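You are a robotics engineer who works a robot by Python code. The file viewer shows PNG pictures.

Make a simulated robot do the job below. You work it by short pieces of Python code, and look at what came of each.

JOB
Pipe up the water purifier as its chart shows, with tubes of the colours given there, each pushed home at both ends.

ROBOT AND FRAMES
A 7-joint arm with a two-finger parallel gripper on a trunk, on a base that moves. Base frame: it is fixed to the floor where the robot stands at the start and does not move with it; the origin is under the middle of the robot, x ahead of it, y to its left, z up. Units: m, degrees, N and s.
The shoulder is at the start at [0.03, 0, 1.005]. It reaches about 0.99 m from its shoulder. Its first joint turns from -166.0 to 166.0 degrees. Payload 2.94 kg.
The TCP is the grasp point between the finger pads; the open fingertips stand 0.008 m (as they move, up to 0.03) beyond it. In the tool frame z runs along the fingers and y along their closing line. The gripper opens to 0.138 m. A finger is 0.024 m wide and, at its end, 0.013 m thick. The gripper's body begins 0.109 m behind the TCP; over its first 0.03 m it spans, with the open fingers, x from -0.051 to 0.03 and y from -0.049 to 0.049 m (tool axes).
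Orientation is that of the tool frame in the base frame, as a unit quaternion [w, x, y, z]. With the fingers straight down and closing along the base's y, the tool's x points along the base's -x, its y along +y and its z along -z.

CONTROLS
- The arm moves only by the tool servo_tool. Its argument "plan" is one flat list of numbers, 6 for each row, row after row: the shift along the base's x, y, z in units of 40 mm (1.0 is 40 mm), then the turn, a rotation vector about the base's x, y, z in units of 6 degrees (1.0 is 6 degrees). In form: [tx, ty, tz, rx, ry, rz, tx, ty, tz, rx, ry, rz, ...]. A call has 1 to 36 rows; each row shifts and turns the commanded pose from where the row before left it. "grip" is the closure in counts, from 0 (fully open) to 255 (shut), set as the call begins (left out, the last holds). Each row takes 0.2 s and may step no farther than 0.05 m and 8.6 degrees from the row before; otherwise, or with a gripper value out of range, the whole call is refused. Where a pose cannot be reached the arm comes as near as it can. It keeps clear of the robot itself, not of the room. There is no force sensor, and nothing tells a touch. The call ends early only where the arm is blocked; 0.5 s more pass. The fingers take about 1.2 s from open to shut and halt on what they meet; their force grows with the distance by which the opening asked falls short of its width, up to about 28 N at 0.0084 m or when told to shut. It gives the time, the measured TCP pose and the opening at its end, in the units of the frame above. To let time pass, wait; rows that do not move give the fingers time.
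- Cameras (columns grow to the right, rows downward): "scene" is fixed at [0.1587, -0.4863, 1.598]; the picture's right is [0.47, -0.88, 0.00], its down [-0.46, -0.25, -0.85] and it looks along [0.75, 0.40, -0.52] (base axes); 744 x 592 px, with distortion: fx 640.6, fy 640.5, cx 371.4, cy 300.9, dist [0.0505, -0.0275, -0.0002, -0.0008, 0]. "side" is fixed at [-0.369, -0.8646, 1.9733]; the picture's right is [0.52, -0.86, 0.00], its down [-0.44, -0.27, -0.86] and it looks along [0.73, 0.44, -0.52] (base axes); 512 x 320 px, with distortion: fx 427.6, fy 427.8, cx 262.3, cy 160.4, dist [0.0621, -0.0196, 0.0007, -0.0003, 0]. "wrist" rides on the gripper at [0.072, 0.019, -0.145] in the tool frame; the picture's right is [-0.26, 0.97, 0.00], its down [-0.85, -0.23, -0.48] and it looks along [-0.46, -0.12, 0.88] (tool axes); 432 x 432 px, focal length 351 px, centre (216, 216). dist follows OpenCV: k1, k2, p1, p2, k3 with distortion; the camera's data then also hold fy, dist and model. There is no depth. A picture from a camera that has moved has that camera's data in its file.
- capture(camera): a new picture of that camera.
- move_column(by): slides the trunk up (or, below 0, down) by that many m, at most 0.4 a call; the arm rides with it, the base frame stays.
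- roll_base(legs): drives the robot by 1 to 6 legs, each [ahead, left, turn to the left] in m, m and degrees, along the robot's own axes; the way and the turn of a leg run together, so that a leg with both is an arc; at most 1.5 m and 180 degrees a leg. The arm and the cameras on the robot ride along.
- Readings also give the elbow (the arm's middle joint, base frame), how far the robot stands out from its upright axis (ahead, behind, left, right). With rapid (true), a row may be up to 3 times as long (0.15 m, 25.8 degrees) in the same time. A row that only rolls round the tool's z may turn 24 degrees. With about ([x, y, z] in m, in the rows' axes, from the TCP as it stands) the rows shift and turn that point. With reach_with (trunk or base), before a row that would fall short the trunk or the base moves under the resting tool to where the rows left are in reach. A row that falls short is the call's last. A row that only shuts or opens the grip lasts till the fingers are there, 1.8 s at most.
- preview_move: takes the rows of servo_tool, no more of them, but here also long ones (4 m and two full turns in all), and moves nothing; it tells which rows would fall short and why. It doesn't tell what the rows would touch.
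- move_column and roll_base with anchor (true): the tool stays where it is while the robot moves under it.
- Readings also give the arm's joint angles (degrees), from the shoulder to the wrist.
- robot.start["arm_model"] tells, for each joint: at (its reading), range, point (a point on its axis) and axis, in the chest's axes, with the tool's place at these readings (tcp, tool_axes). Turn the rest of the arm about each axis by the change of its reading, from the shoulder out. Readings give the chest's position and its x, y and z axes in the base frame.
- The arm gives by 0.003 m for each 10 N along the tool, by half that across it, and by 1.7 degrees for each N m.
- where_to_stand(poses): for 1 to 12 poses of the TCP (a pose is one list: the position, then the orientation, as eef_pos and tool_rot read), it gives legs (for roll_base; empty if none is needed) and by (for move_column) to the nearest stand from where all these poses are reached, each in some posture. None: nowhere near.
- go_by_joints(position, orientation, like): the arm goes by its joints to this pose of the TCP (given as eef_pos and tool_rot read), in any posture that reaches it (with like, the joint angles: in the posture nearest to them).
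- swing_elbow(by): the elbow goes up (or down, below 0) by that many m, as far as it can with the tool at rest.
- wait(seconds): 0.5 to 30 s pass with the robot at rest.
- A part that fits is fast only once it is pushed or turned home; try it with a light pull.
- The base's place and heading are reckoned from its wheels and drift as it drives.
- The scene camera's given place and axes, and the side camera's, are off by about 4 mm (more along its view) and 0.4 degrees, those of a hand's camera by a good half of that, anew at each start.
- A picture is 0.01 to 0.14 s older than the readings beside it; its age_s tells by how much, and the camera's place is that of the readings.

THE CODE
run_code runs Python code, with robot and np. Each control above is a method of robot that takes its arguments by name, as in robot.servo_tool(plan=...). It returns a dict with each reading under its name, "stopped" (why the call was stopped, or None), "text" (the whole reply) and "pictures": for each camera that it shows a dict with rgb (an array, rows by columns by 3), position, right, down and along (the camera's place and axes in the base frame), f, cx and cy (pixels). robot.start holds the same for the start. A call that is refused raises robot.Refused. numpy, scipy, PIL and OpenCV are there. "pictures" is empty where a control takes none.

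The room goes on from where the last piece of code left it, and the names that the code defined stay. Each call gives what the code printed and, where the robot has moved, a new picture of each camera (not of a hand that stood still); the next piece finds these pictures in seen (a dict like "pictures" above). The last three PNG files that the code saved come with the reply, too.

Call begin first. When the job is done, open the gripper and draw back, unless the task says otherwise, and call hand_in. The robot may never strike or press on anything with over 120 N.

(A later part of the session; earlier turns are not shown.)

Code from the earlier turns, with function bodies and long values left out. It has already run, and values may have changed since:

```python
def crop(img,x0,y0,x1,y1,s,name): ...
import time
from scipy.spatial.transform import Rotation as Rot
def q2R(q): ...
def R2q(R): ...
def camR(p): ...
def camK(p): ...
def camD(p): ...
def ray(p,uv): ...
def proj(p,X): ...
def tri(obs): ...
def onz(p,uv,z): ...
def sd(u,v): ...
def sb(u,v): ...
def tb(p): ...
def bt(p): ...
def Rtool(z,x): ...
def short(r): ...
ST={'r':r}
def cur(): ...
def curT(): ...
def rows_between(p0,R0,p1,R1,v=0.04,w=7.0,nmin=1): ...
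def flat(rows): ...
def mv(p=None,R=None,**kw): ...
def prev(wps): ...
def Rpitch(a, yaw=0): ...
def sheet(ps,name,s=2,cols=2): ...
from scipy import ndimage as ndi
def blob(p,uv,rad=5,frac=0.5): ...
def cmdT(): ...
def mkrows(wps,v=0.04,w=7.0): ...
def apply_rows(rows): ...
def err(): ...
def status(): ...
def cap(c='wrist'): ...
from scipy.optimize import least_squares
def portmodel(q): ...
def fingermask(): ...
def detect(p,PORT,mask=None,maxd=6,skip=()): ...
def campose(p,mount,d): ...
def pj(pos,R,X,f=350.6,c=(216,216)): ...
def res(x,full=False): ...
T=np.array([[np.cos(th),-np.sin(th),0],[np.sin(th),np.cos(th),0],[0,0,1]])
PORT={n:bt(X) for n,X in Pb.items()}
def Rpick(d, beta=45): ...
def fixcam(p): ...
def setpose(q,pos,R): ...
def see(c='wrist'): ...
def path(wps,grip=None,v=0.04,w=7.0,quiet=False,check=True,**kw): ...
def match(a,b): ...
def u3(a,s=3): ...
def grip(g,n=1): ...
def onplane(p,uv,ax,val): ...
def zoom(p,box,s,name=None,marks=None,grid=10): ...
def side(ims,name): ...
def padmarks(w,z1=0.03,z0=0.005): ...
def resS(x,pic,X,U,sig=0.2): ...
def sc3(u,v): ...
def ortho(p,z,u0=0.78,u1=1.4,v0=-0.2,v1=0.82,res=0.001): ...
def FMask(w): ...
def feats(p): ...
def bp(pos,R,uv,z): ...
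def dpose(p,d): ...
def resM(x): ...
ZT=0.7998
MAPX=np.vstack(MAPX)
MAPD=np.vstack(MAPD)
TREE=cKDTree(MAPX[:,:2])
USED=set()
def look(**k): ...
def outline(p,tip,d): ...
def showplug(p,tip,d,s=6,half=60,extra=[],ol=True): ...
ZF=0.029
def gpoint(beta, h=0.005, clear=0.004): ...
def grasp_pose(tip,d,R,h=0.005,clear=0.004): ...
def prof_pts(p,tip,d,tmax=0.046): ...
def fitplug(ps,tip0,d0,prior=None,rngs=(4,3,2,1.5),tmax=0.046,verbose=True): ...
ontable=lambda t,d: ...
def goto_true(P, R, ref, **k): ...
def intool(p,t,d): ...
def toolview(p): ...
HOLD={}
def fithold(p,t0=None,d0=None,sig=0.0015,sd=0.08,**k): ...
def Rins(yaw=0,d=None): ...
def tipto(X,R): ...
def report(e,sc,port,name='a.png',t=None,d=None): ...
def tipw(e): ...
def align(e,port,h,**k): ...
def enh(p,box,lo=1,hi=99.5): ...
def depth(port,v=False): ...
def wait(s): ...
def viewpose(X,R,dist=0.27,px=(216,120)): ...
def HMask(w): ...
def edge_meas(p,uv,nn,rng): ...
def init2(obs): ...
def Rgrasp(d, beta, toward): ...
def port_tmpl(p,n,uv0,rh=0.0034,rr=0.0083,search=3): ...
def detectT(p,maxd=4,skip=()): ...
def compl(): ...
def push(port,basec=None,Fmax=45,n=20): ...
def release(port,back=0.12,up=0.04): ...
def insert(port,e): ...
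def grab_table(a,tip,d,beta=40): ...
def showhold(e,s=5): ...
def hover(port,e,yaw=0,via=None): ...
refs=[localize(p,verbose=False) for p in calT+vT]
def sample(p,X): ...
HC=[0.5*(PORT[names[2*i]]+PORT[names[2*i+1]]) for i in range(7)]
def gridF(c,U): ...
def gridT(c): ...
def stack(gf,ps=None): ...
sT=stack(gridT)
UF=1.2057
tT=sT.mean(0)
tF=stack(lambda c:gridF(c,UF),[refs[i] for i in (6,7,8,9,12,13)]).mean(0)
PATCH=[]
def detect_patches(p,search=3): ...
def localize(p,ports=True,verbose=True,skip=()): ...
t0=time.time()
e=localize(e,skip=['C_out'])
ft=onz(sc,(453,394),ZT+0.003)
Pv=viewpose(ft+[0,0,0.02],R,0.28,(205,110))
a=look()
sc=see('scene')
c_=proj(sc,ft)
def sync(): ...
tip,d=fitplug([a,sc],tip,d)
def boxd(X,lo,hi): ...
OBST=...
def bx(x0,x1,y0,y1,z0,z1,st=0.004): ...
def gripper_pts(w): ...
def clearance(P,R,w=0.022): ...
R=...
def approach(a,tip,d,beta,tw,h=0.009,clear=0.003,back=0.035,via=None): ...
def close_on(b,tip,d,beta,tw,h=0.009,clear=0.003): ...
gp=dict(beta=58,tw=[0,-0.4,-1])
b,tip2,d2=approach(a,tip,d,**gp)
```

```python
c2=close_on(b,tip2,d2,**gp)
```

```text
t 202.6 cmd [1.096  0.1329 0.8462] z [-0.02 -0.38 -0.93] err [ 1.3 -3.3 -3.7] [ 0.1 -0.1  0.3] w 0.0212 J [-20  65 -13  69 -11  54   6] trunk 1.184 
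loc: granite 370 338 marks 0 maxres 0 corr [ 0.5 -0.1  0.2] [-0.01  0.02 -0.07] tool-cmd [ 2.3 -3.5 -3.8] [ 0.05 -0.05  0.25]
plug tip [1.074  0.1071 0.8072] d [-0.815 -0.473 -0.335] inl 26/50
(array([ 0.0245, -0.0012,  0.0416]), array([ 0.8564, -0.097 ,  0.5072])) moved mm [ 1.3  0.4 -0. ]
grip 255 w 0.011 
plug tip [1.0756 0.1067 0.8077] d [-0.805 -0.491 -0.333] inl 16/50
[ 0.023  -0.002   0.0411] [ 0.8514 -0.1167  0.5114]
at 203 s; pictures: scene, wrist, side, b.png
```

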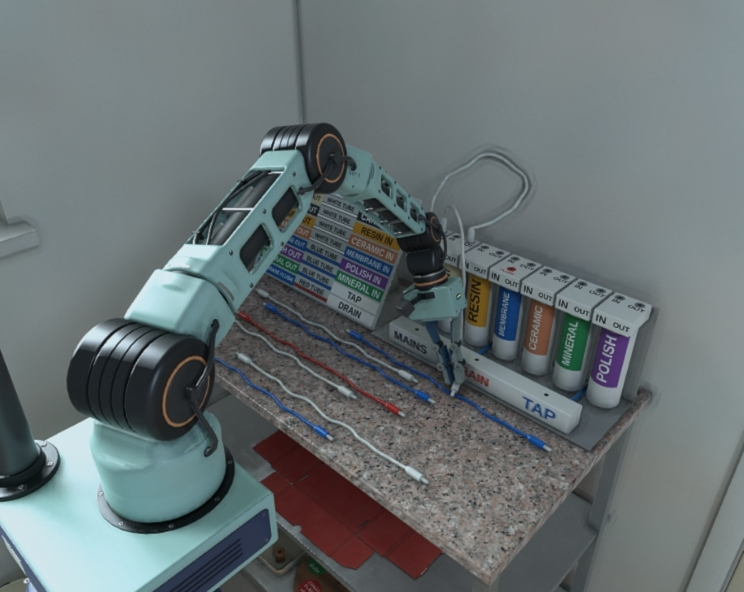

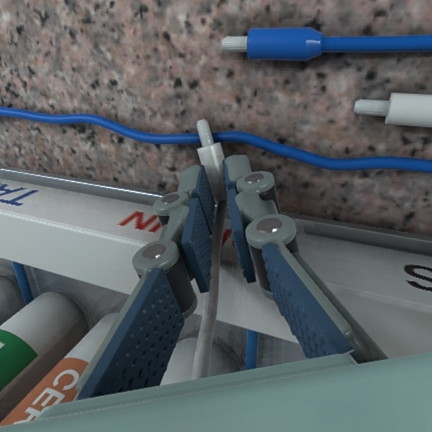

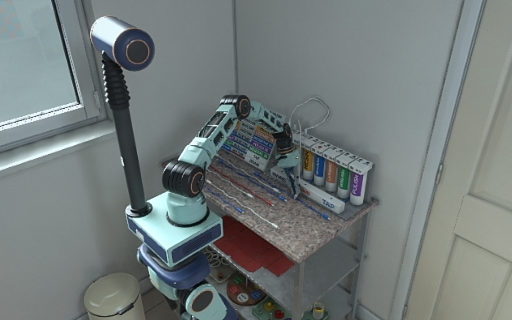

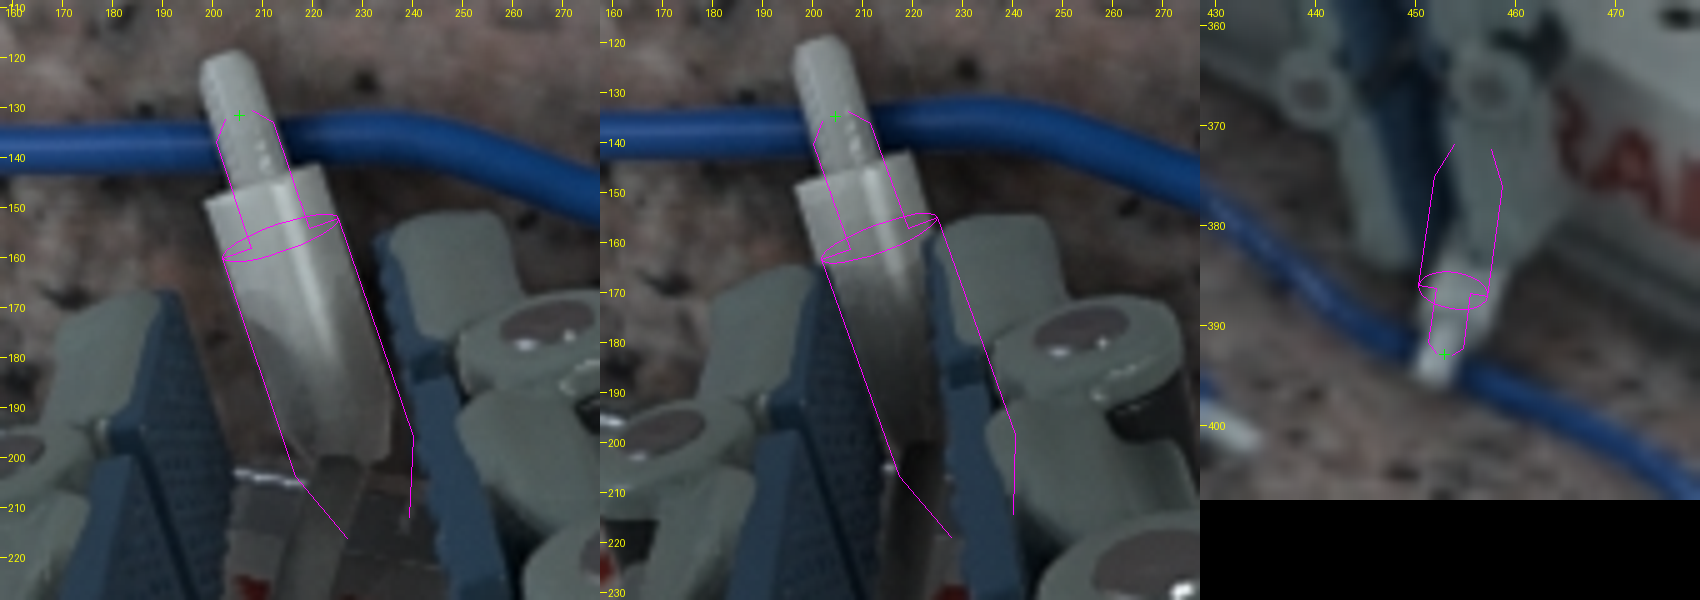

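```python
grip(214); c=look(); sc=see('scene')
side([zoom(c,(165,105,275,225),6),zoom(sc,(430,355,480,405),12)],'a.png')
t0,d0=init2([(c,(202,120),(224,200)),(sc,(451.5,395),(457.5,378))])
t3,d3=fitplug([c,sc],t0,d0); print(intool(c,t3,d3)); print(intool(c,*fitplug([c],t3,d3)))
side([showplug(c,t3,d3,6),showplug(sc,t3,d3,12,25)],'b.png')
```

```text
grip 214 w 0.0224 
loc: granite 351 324 marks 0 maxres 0 corr [ 0.4 -0.1  0.3] [ 0.01  0.02 -0.06] tool-cmd [ 2.2 -3.7 -3.9] [ 0.07 -0.05  0.26]
init [1.0682 0.1051 0.8078] [-0.9  -0.37 -0.21] [array([-0.6,  0.8]), array([-0.2,  0.1])]
plug tip [1.0689 0.1031 0.8076] d [-0.879 -0.459 -0.126] inl 83/100
(array([ 0.0302, -0.0035,  0.0426]), array([ 0.9399, -0.1442,  0.3095]))
plug tip [1.0692 0.1026 0.8064] d [-0.878 -0.46  -0.131] inl 40/50
(array([ 0.0299, -0.0036,  0.0439]), array([ 0.9384, -0.1429,  0.3145]))
at 204 s; pictures: scene, wrist, side, a.png, b.png
```

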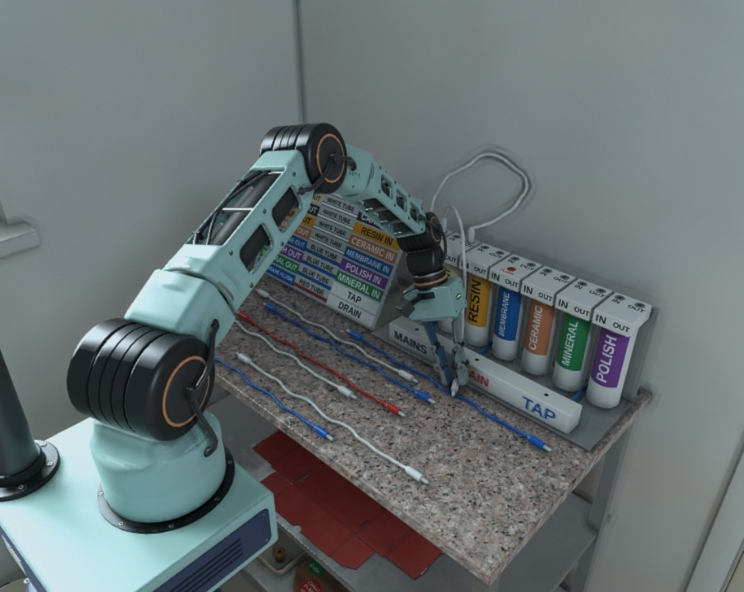

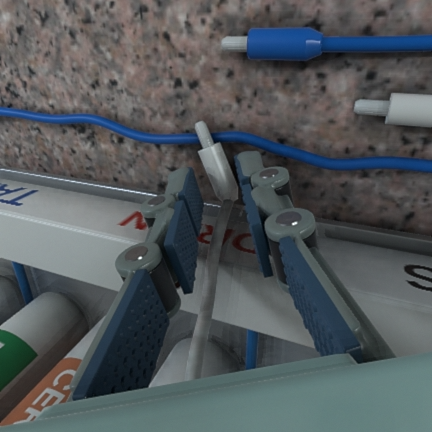

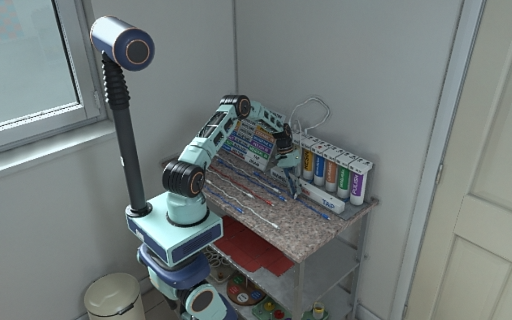

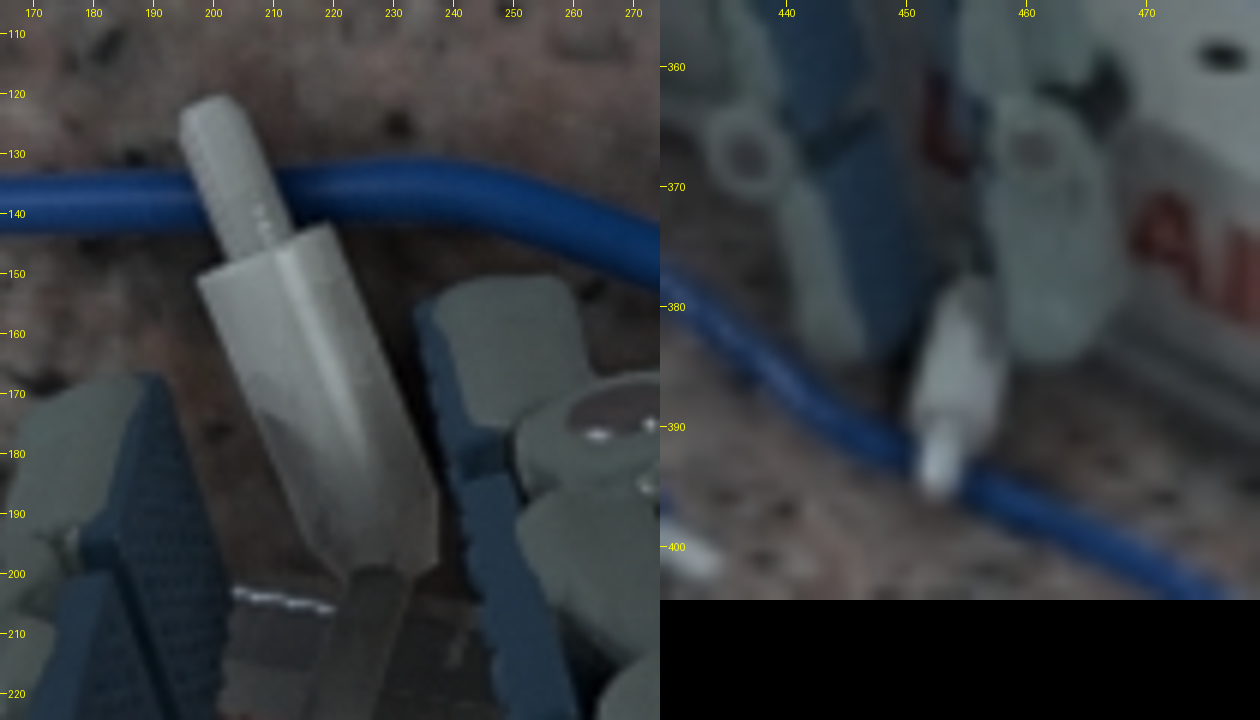

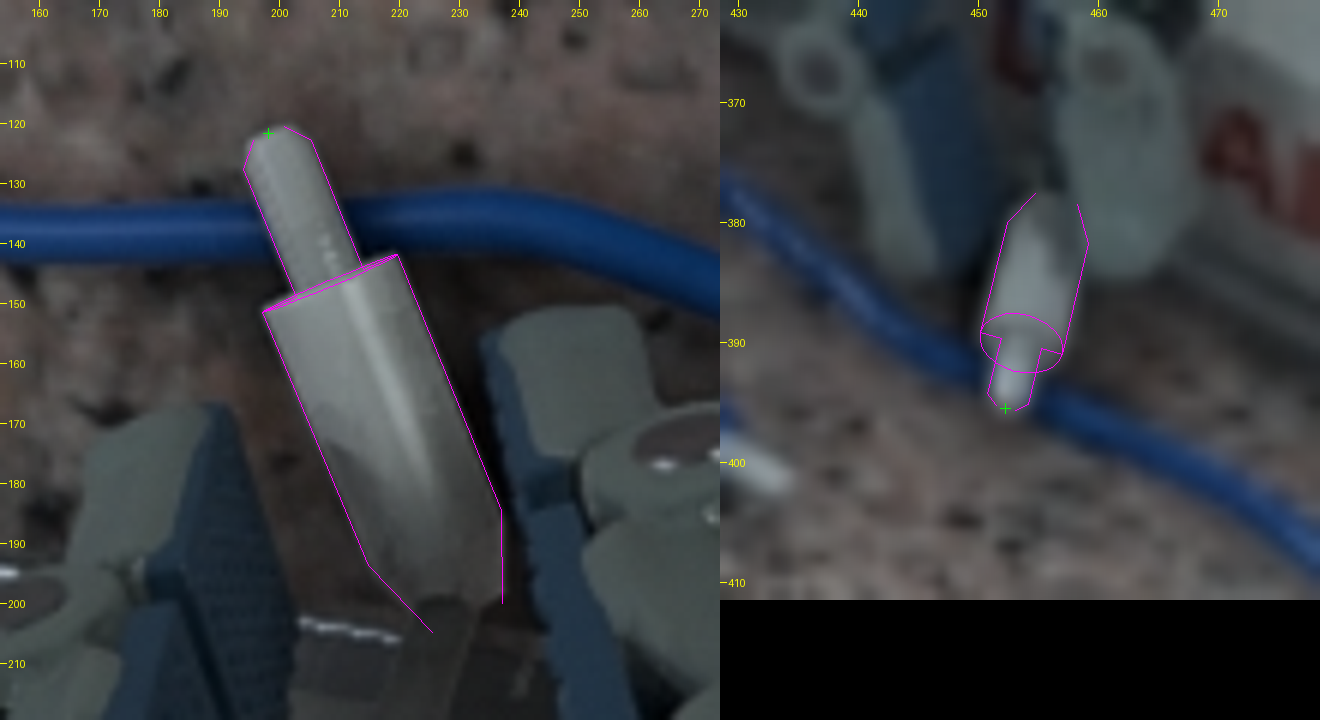

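```python
for beta in (66,72,78):
  for tw in ([0,-0.1,-1],[0,-0.25,-1],[0,-0.4,-1]):
    R=Rgrasp(d3,beta,tw); P,g,dt=grasp_pose(t3,d3,R,h=0.0075,clear=0.003); print(beta,tw,R[:,2].round(2),R[:,1].round(2),clearance(P,R))
```

```text
66 [0, -0.1, -1] [-0.22 -0.21 -0.95] [-0.45  0.89 -0.09] {'finger': ('bar', 0.8), 'knuckle': ('bar', -5.0), 'body': ('heads', -10.2), 'cam': ('heads', 109.1)}
66 [0, -0.25, -1] [-0.16 -0.31 -0.94] [-0.43  0.88 -0.22] {'finger': ('table', 0.2), 'knuckle': ('bar', -2.7), 'body': ('heads', 0.4), 'cam': ('heads', 121.3)}
66 [0, -0.4, -1] [-0.12 -0.42 -0.9 ] [-0.4   0.85 -0.34] {'finger': ('table', -2.4), 'knuckle': ('bar', -0.5), 'body': ('heads', 10.2), 'cam': ('bar', 129.4)}
72 [0, -0.1, -1] [-0.13 -0.16 -0.98] [-0.45  0.89 -0.09] {'finger': ('bar', 3.1), 'knuckle': ('bar', -3.0), 'body': ('heads', 8.0), 'cam': ('heads', 128.5)}
72 [0, -0.25, -1] [-0.07 -0.27 -0.96] [-0.43  0.88 -0.22] {'finger': ('table', 0.3), 'knuckle': ('bar', -0.2), 'body': ('heads', 19.4), 'cam': ('bar', 139.7)}
72 [0, -0.4, -1] [-0.02 -0.38 -0.92] [-0.4   0.85 -0.34] {'finger': ('table', -2.3), 'knuckle': ('bar', 2.2), 'body': ('heads', 30.0), 'cam': ('bar', 137.0)}
78 [0, -0.1, -1] [-0.03 -0.12 -0.99] [-0.45  0.89 -0.09] {'finger': ('table', 3.4), 'knuckle': ('bar', 0.1), 'body': ('heads', 27.6), 'cam': ('bar', 140.8)}
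78 [0, -0.25, -1] [ 0.02 -0.23 -0.97] [-0.43  0.88 -0.22] {'finger': ('table', 0.4), 'knuckle': ('bar', 2.5), 'body': ('heads', 38.7), 'cam': ('bar', 143.4)}
78 [0, -0.4, -1] [ 0.08 -0.34 -0.94] [-0.4   0.85 -0.34] {'finger': ('table', -2.2), 'knuckle': ('bar', 4.5), 'body': ('heads', 48.3), 'cam': ('bar', 143.7)}
at 204 s; pictures: none, as the robot has not moved
```

```python
def movein(b,tip,d,beta,tw,h=0.009,clear=0.003,usescene=True,rngs=(8,6,4,3,2,1.5)):
    R=Rgrasp(d,beta,tw); P,g,dt=grasp_pose(tip,d,R,h=h,clear=clear); P=P-R@[0,-0.0006,0]; print(clearance(P,R))
    goto_true(P,R,b,v=0.008,w=3); c=look(); sc=see('scene')
    t3,d3=fitplug([c],tip,d,lambda t,dd:[(t-tip)@c['along']/0.002],rngs=rngs,verbose=False)
    t3,d3=fitplug([c,sc] if usescene else [c],t3,d3); ti,di=intool(c,t3,d3)
    print('in tool',ti,di.round(3),'planned',g,dt.round(3),'moved mm',((t3-tip)*1000).round(1))
    side([showplug(c,t3,d3,6),showplug(sc,t3,d3,12,25)],'a.png'); return c,t3,d3
def closeup(c,t3,d3):
    v=t3-c['position']; v/=np.linalg.norm(v)
    w=grip(255); c2=look(verbose=False); sc=see('scene')
    ti,di=intool(c,t3,d3); di[1]=0; di/=np.linalg.norm(di); ti[1]=-0.0006; t3=c2['TP']+c2['TR']@ti; d3=c2['TR']@di
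    t4,d4=fitplug([c2],t3,d3,lambda t,dd:[(t-t3)@v/0.0005,(dd-d3)@v/0.02])
    HOLD['t'],HOLD['d']=intool(c2,t4,d4); print(HOLD['t'],HOLD['d'])
    side([showplug(c2,t4,d4,6),showplug(sc,t4,d4,12,25)],'b.png'); return c2
gp=dict(beta=77,tw=[0,-0.2,-1],h=0.007)
c,t3,d3=movein(c,t3,d3,**gp)
```

```text
{'finger': ('table', 1.8), 'knuckle': ('bar', 1.7), 'body': ('heads', 32.6), 'cam': ('bar', 142.7)}
t 205.6 cmd [1.093  0.126  0.8393] z [-0.01 -0.2  -0.98] err [ 2.2 -3.8 -2. ] [ 0.3 -0.1  0.3] w 0.0224 J [-10  61  -5  74 -10  47 -11] trunk 1.184 
loc: granite 314 292 marks 0 maxres 0 corr [0.8 0.1 0.3] [-0.11  0.04 -0.03] tool-cmd [ 2.3 -3.7 -2.4] [0.2  0.01 0.21]
plug tip [1.0682 0.1024 0.8091] d [-0.876 -0.478 -0.064] inl 84/100
in tool [ 0.0302 -0.0009  0.0315] [ 0.985 -0.029  0.168] planned [0.0291 0.     0.0313] [0.974 0.    0.225] moved mm [-0.7 -0.7  1.5]
at 206 s; pictures: scene, wrist, side, a.png
```

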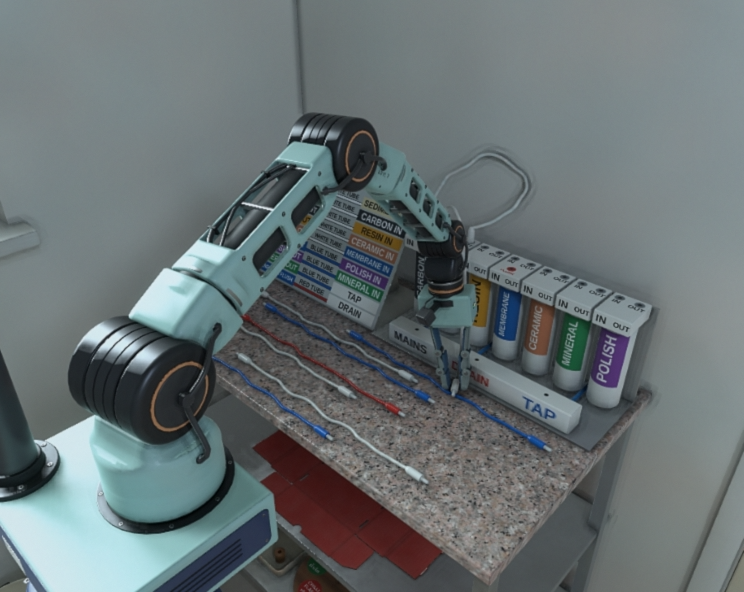

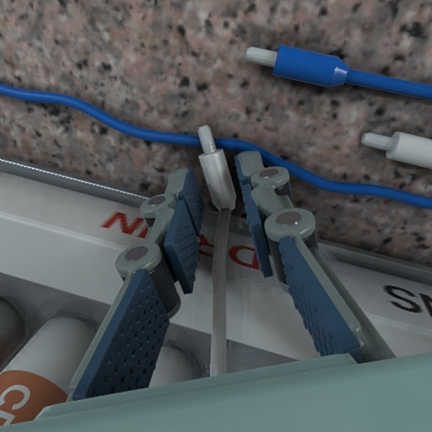

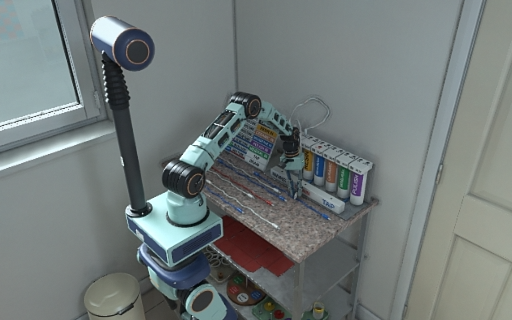

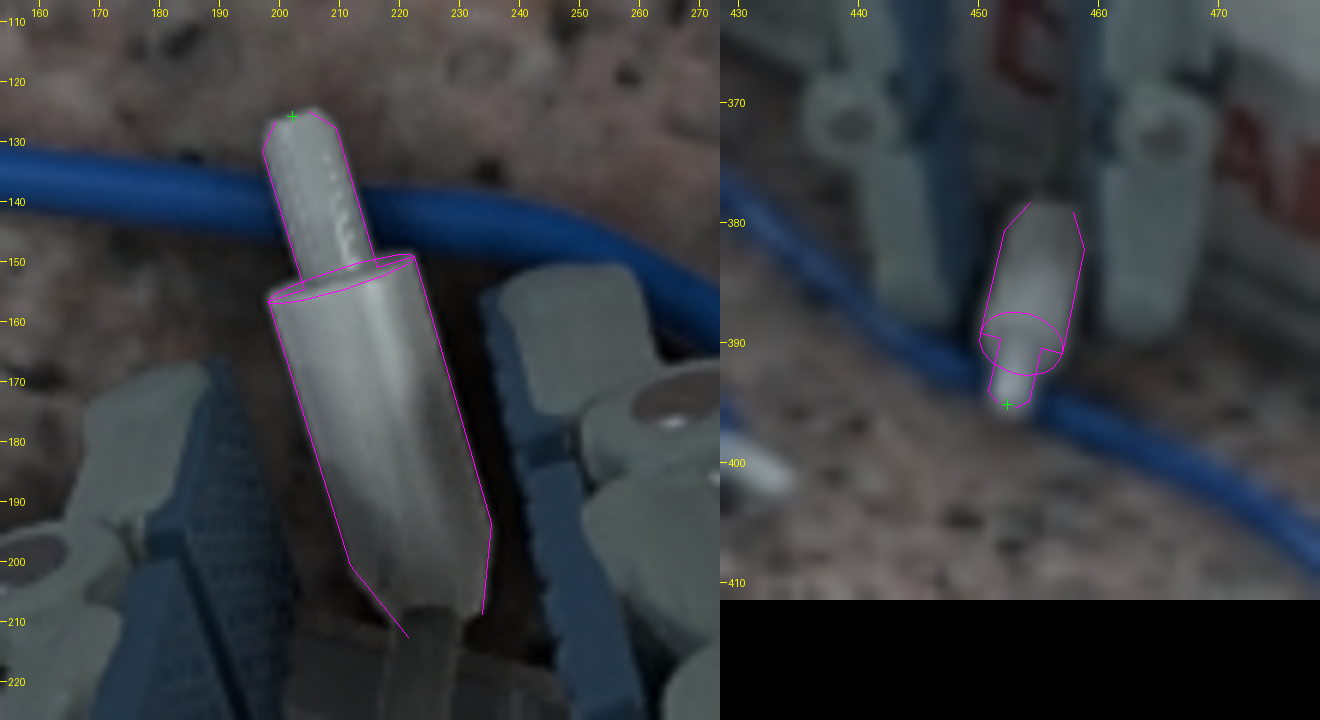

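```python
p_,R_=cmdT(); mv(p_+R_@[0.001,0,0.0017],None,v=0.002); c=look(); sc=see('scene'); t3,d3=fitplug([c,sc],t3,d3); print(intool(c,t3,d3))
c2=closeup(c,t3,d3)
```

```text
t 206.0 cmd [1.0921 0.1253 0.8377] z [-0.01 -0.2  -0.98] err [ 2.9 -3.1 -0.6] [ 0.4 -0.2  0.3] w 0.0224 J [-10  61  -5  75 -10  47 -11] trunk 1.184 
loc: granite 320 297 marks 0 maxres 0 corr [ 0.7 -0.4 -0. ] [ 0.01  0.02 -0.01] tool-cmd [ 3.  -3.1 -1. ] [ 0.29 -0.13  0.21]
plug tip [1.0679 0.1027 0.8102] d [-0.883 -0.469 -0.028] inl 88/100
(array([ 0.0303, -0.0008,  0.0301]), array([ 0.9914, -0.0254,  0.1281]))
grip 255 w 0.0124 
plug tip [1.0669 0.1028 0.8086] d [-0.9   -0.436 -0.02 ] inl 27/50
[ 0.0291 -0.0003  0.03  ] [0.9925 0.01   0.122 ]
at 207 s; pictures: scene, wrist, side, b.png
```

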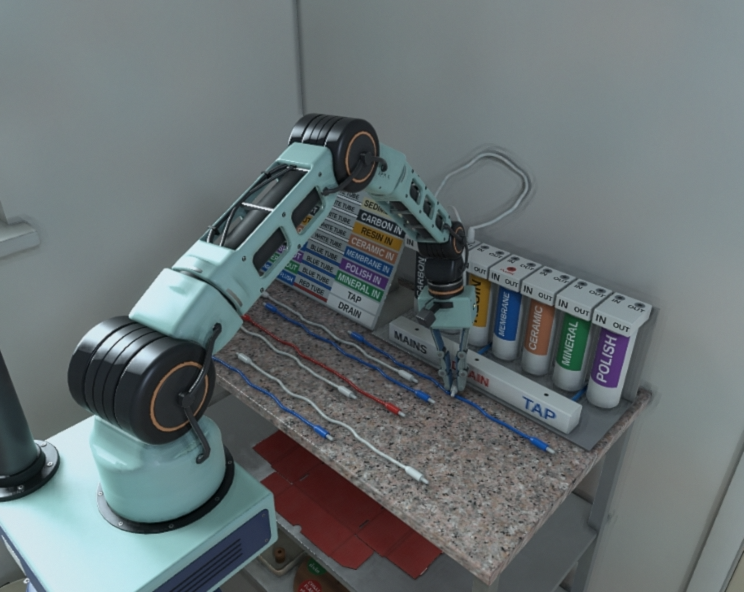

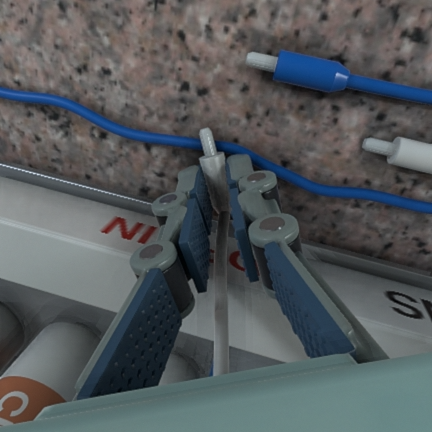

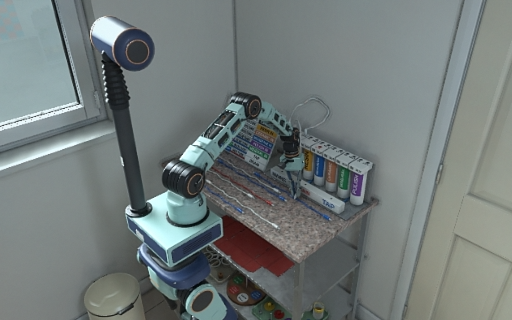

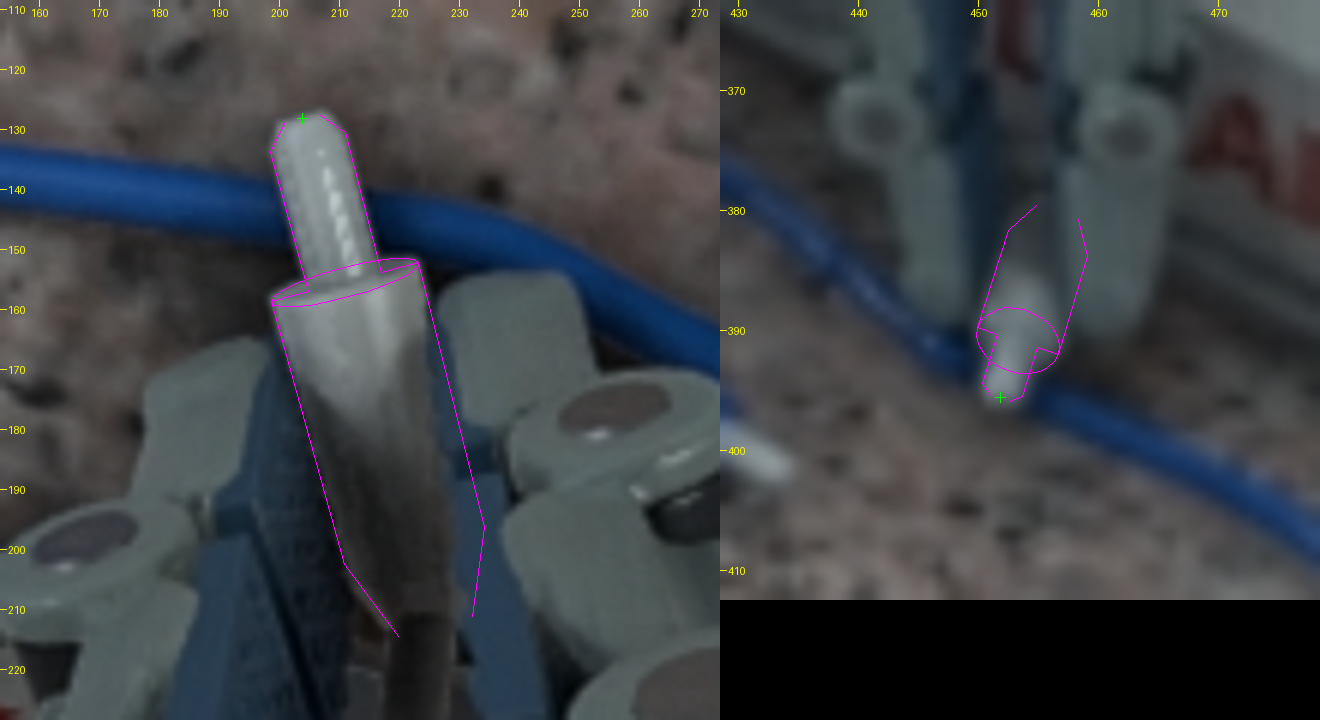

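```python
sync(); p_,R_=cmdT()
path([(p_+[-0.008,0.004,0.02],None,0.007)]); e1=look(); print(fithold(e1))
R=Rins(0)
path([(p_+[-0.04,0.02,0.06],None,0.02),(tipto([1.08,0.16,0.98],R),R,0.02)],w=5)
e=look(); sc=see('scene'); print(fithold(e))
side([showhold(e1),showhold(e),zoom(sc,(340,130,560,400),2,grid=20)],'a.png')
```

```text
t 208.5 cmd [1.0857 0.1258 0.8543] z [-0.02 -0.2  -0.98] err [ 0.2 -0.9 -0.6] [-0.1 -0.   0. ] w 0.0124 J [-11  58  -5  77 -10  48 -11] trunk 1.184 
loc: granite 404 372 marks 0 maxres 0 corr [0.4 0.4 0.5] [-0.03 -0.   -0.03] tool-cmd [ 0.1 -0.8 -0.3] [-0.17 -0.01 -0.06]
plug tip [ 0.0289 -0.0006  0.0317] d [0.989 0.003 0.146] inl 29/50
(array([ 0.0289, -0.0006,  0.0317]), array([0.9894, 0.0027, 0.1455]))
t 213.2 cmd [1.0538 0.1606 1.0126] z [ 0.99 -0.   -0.12] err [ 0.3 -0.7 -0.6] [ 0.1 -0.1 -0.3] w 0.0124 J [-30  50 -17 138  17 -85  14] trunk 1.183 
loc: granite 0 0 marks 8 maxres 0.0 corr [ 0.3 -0.1 -0.4] [0.03 0.05 0.03] tool-cmd [-0.4 -0.8 -0.3] [ 0.09 -0.05 -0.32]
plug tip [ 0.0287 -0.0009  0.032 ] d [ 0.988 -0.004  0.153] inl 25/50
(array([ 0.0287, -0.0009,  0.032 ]), array([ 0.9882, -0.0037,  0.1534]))
at 213 s; pictures: scene, wrist, side, a.png
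```

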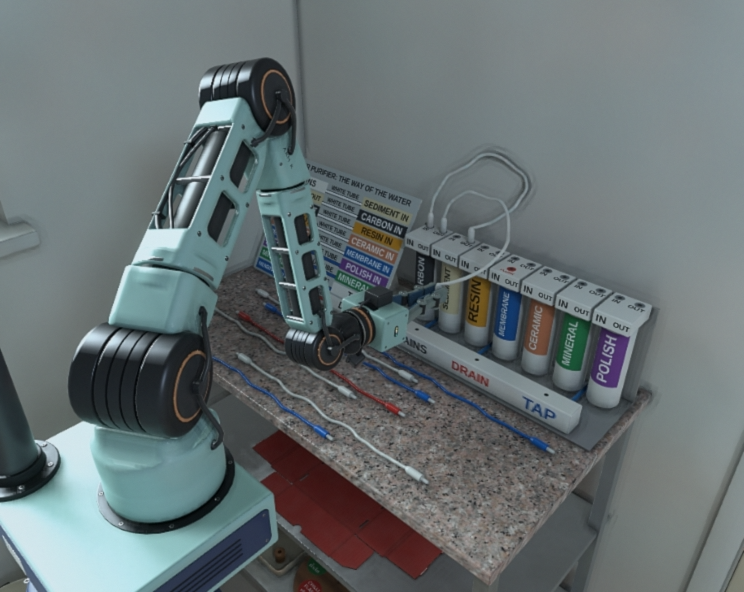

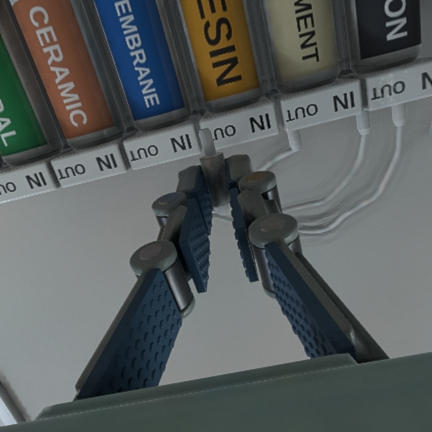

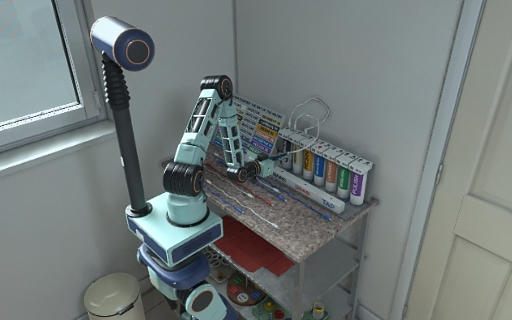

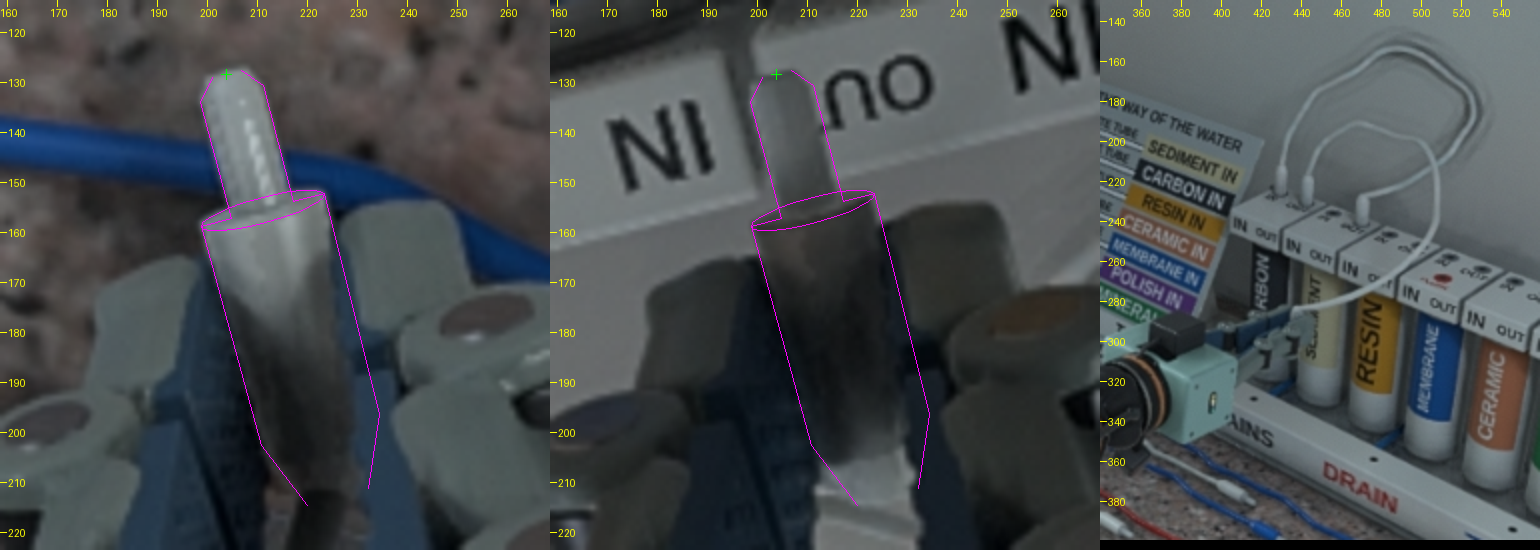

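```python
HOLD['t'],HOLD['d']=fithold(e1)
def scavg(n=3):
    scs=[see('scene') for _ in range(n)]; sc=dict(scs[0]); sc['rgb']=np.round(np.mean([s['rgb'] for s in scs],0)).astype(np.uint8); return sc
R=Rins(-30); mv(tipto([1.16,0.15,0.975],R),R,v=0.02,w=5)
e=look(); sc=scavg(); tw,dw=tipw(e),e['TR']@HOLD['d']
side([showplug(e,tw,dw,6),showplug(sc,tw,dw,16,20),showplug(sc,tw,dw,16,20,ol=False)],'a.png')
```

```text
plug tip [ 0.0289 -0.0006  0.0317] d [0.989 0.003 0.146] inl 29/50
t 215.1 cmd [1.1368 0.1641 1.0082] z [ 0.86 -0.5  -0.15] err [-1.7  0.1 -0.3] [-0.5 -0.1 -0.1] w 0.0124 J [-34  54  -9 109  63 -67 -13] trunk 1.183 
loc: granite 0 0 marks 4 maxres 0.0 corr [ 0.6 -0.5  0.4] [ 0.1  -0.02  0.04] tool-cmd [-0.3 -0.3  0.3] [-0.26 -0.03  0.03]
at 215 s; pictures: scene, wrist, side, a.png
```

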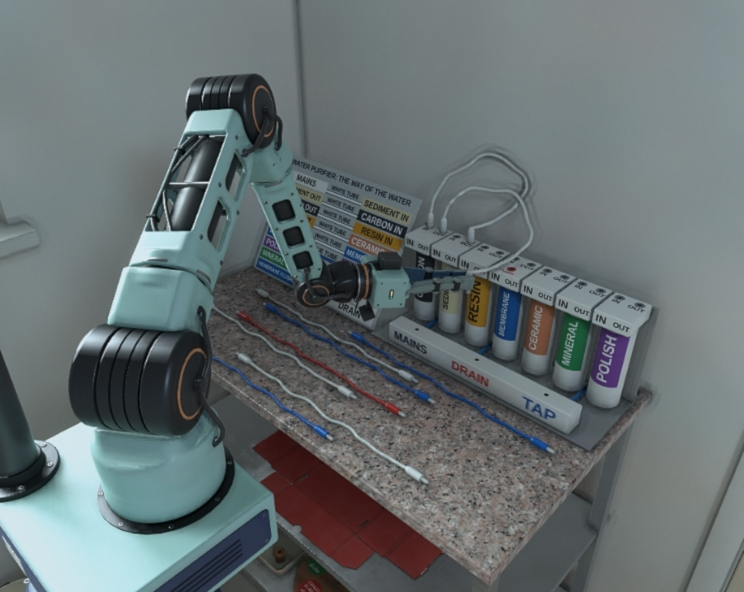

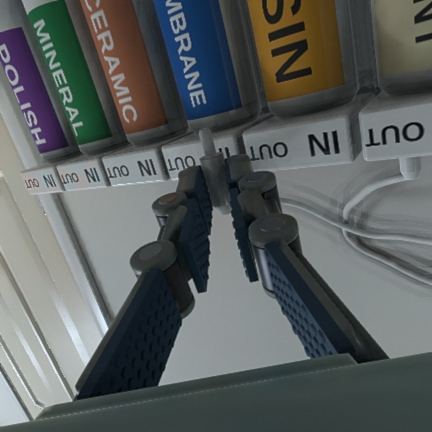

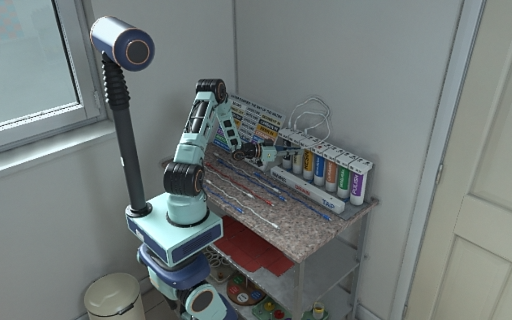

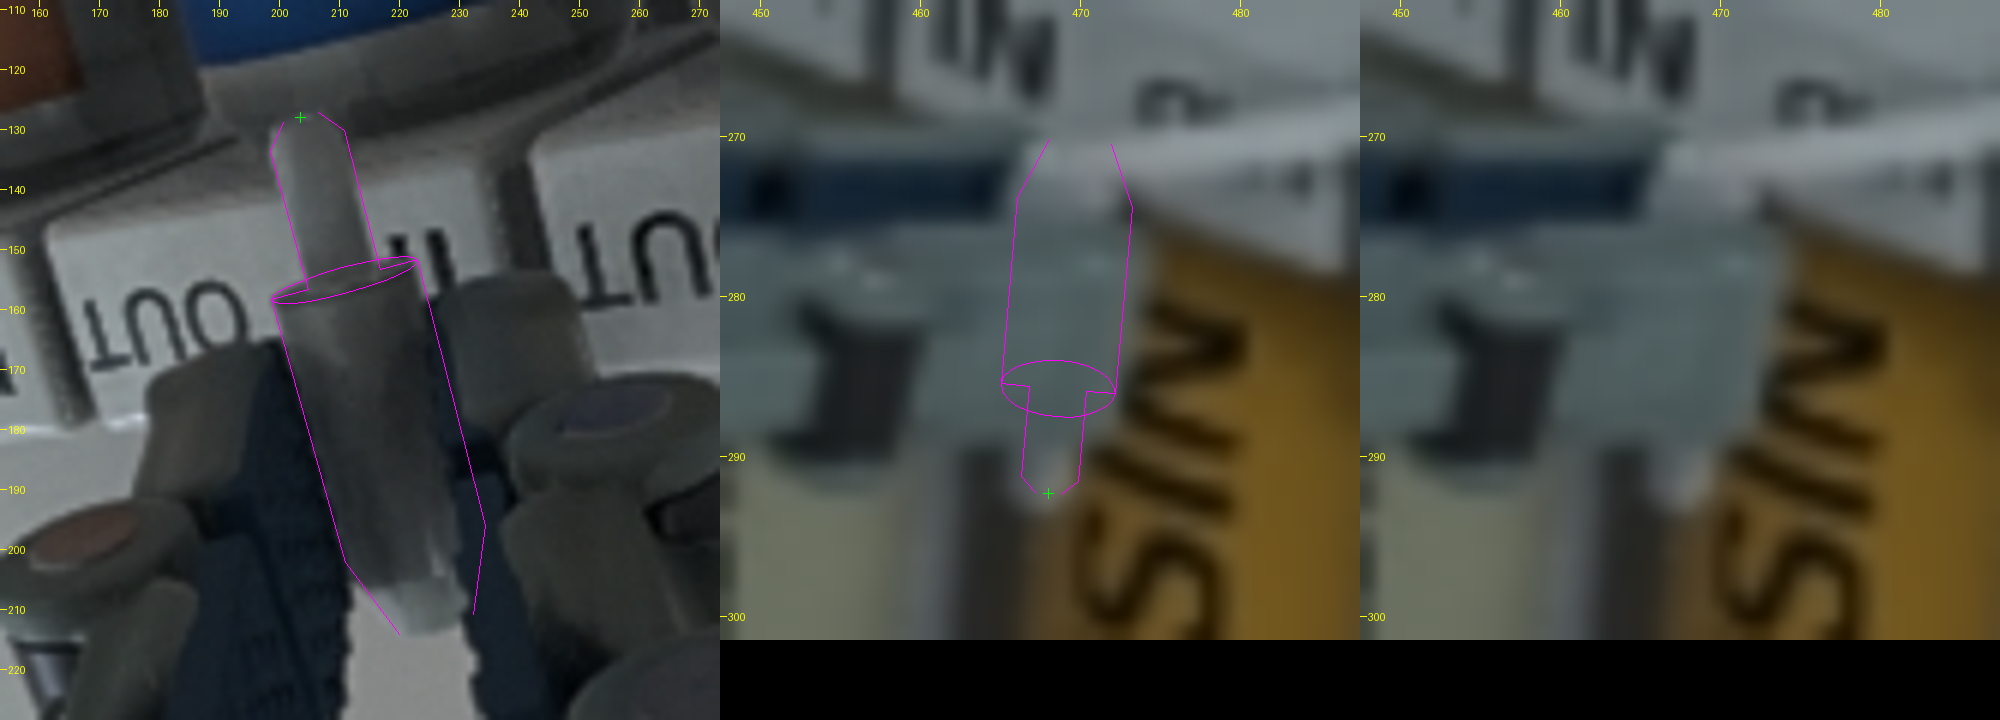

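```python
HOLD['t']=np.array([0.0291,-0.0006,0.0309]); HOLD['d']=np.array([0.9894,0,0.1455])
R=Rins(0); path([(tipto([1.15,0.17,1.045],R),R,0.02)],w=5); e=look()
e,sc=hover('R_in',e,via=[-0.05,0,0.025])
zoom(sc,(340,130,600,330),3,'b.png',grid=20)
```

```text
t 217.0 cmd [1.1237 0.1706 1.0783] z [ 0.99  0.   -0.15] err [-0.4 -0.8 -0.3] [ 0.  -0.3 -0. ] w 0.0124 J [-26  38 -16 129  13 -67   7] trunk 1.183 
loc: granite 0 0 marks 4 maxres 0.0 corr [ 0.  -0.5 -0.5] [-0.    0.04 -0.04] tool-cmd [-1.  -0.7 -0.7] [ 0.03 -0.15 -0.04]
t 219.5 cmd [1.2443 0.1946 1.0609] z [ 0.99  0.   -0.15] err [-0.6 -0.4 -0.6] [ 0.1 -0.1 -0.3] w 0.0124 J [-23  50 -15 104  15 -53   4] trunk 1.183 
loc: granite 0 0 marks 2 maxres 0.0 corr [ 0.4 -0.8  0.2] [ 0.01 -0.01 -0.01] tool-cmd [-0.3 -0.3  0.1] [-0.01 -0.19 -0.21]
tip-port mm [ 0.8  0.3 12.9] d [ 0.003 -0.    -1.   ]
at 219 s; pictures: scene, wrist, side, a.png, b.png
```

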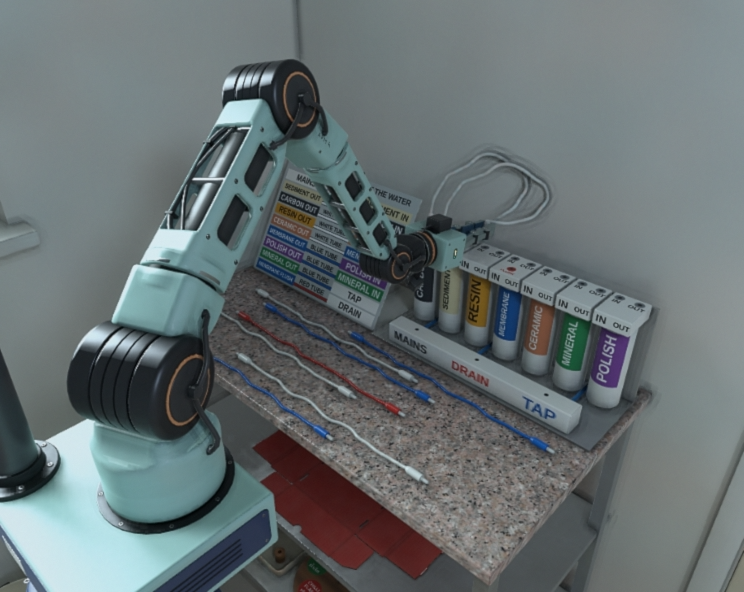

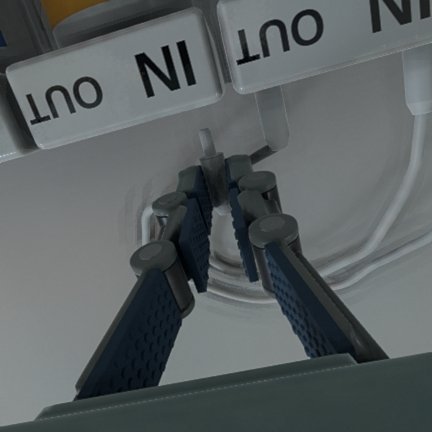

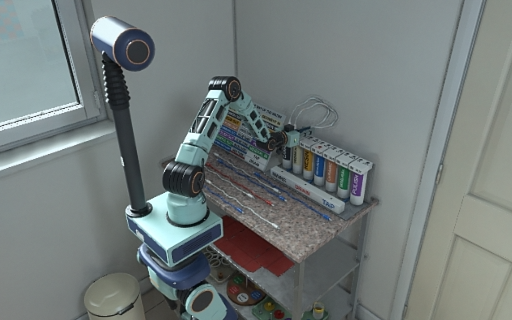

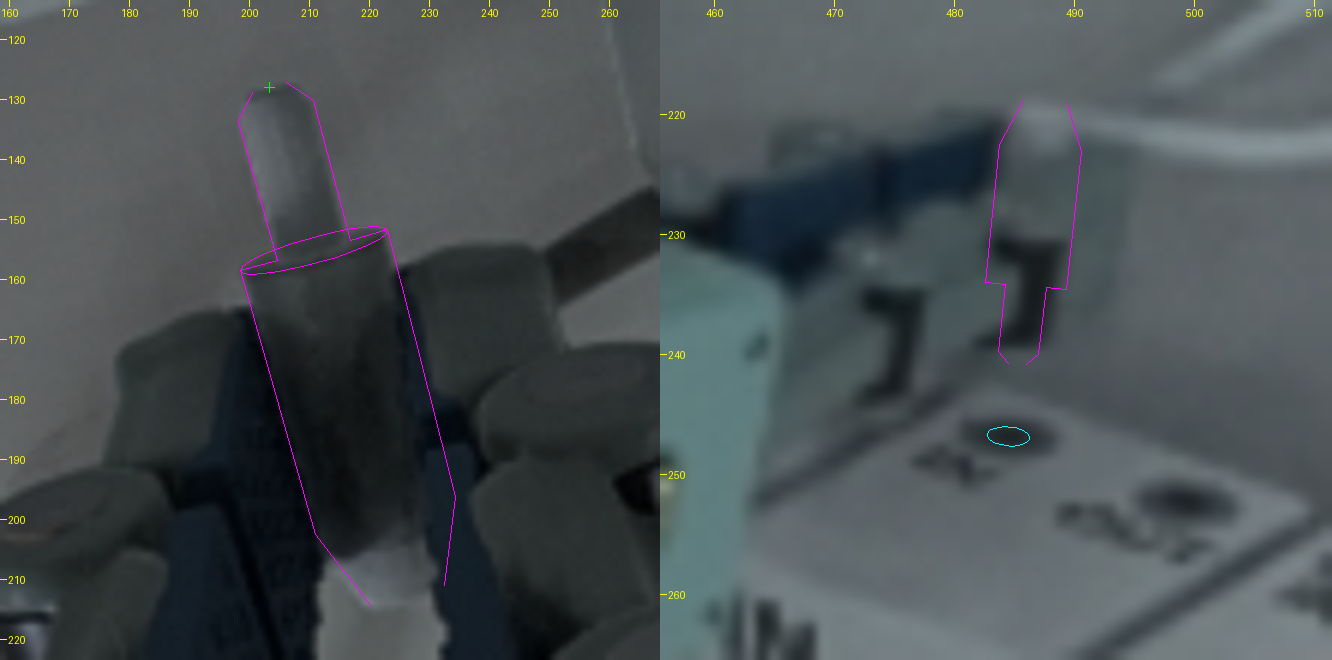

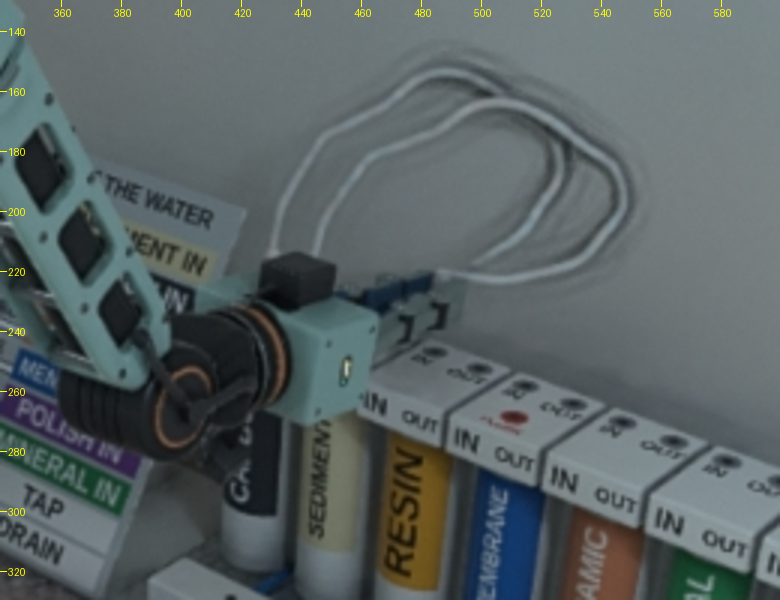

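```python
def insert(port,e,Fmax=48,dxy=(0,0),n=20):
    tgt=np.array([dxy[0],dxy[1],0])
    def obs():
        e=look(skip=[port],verbose=False); return e,tipw(e)-PORT[port]-tgt
    mv(cmdT()[0]+PORT[port]+tgt+[0,0,0.003]-tipw(e),None,v=0.005,quiet=True); e,r_=obs(); print('hover',(r_*1000).round(1),'marks',e['ports'])
    if np.abs(r_[:2]).max()>0.0008:
        mv(cmdT()[0]+[0,0,0.002]-r_,None,v=0.003,quiet=True); e,r_=obs(); print('hover',(r_*1000).round(1))
    basec=r_[2]-cmdT()[0][2]; ST['basec']=basec
    mv(cmdT()[0]+[-r_[0],-r_[1],-0.0035-r_[2]],None,v=0.002,quiet=True)
    return push(port,basec,Fmax=Fmax,n=n)
e,ok=insert('R_in',e,Fmax=18); print(ok)
```

```text
hover [-0.5 -0.4  2.5] marks {'fO1': 0.0, 'fI2': 0.2, 'fO2': 0.1}
 2.4(0.4,-0.0) F6; 3.4(0.3,0.0) F12; 3.9(0.3,0.1) F15; 4.0(0.3,0.0) F18; 4.0(0.3,0.0) F18;stall

False
at 223 s; pictures: scene, wrist, side, a.png
```

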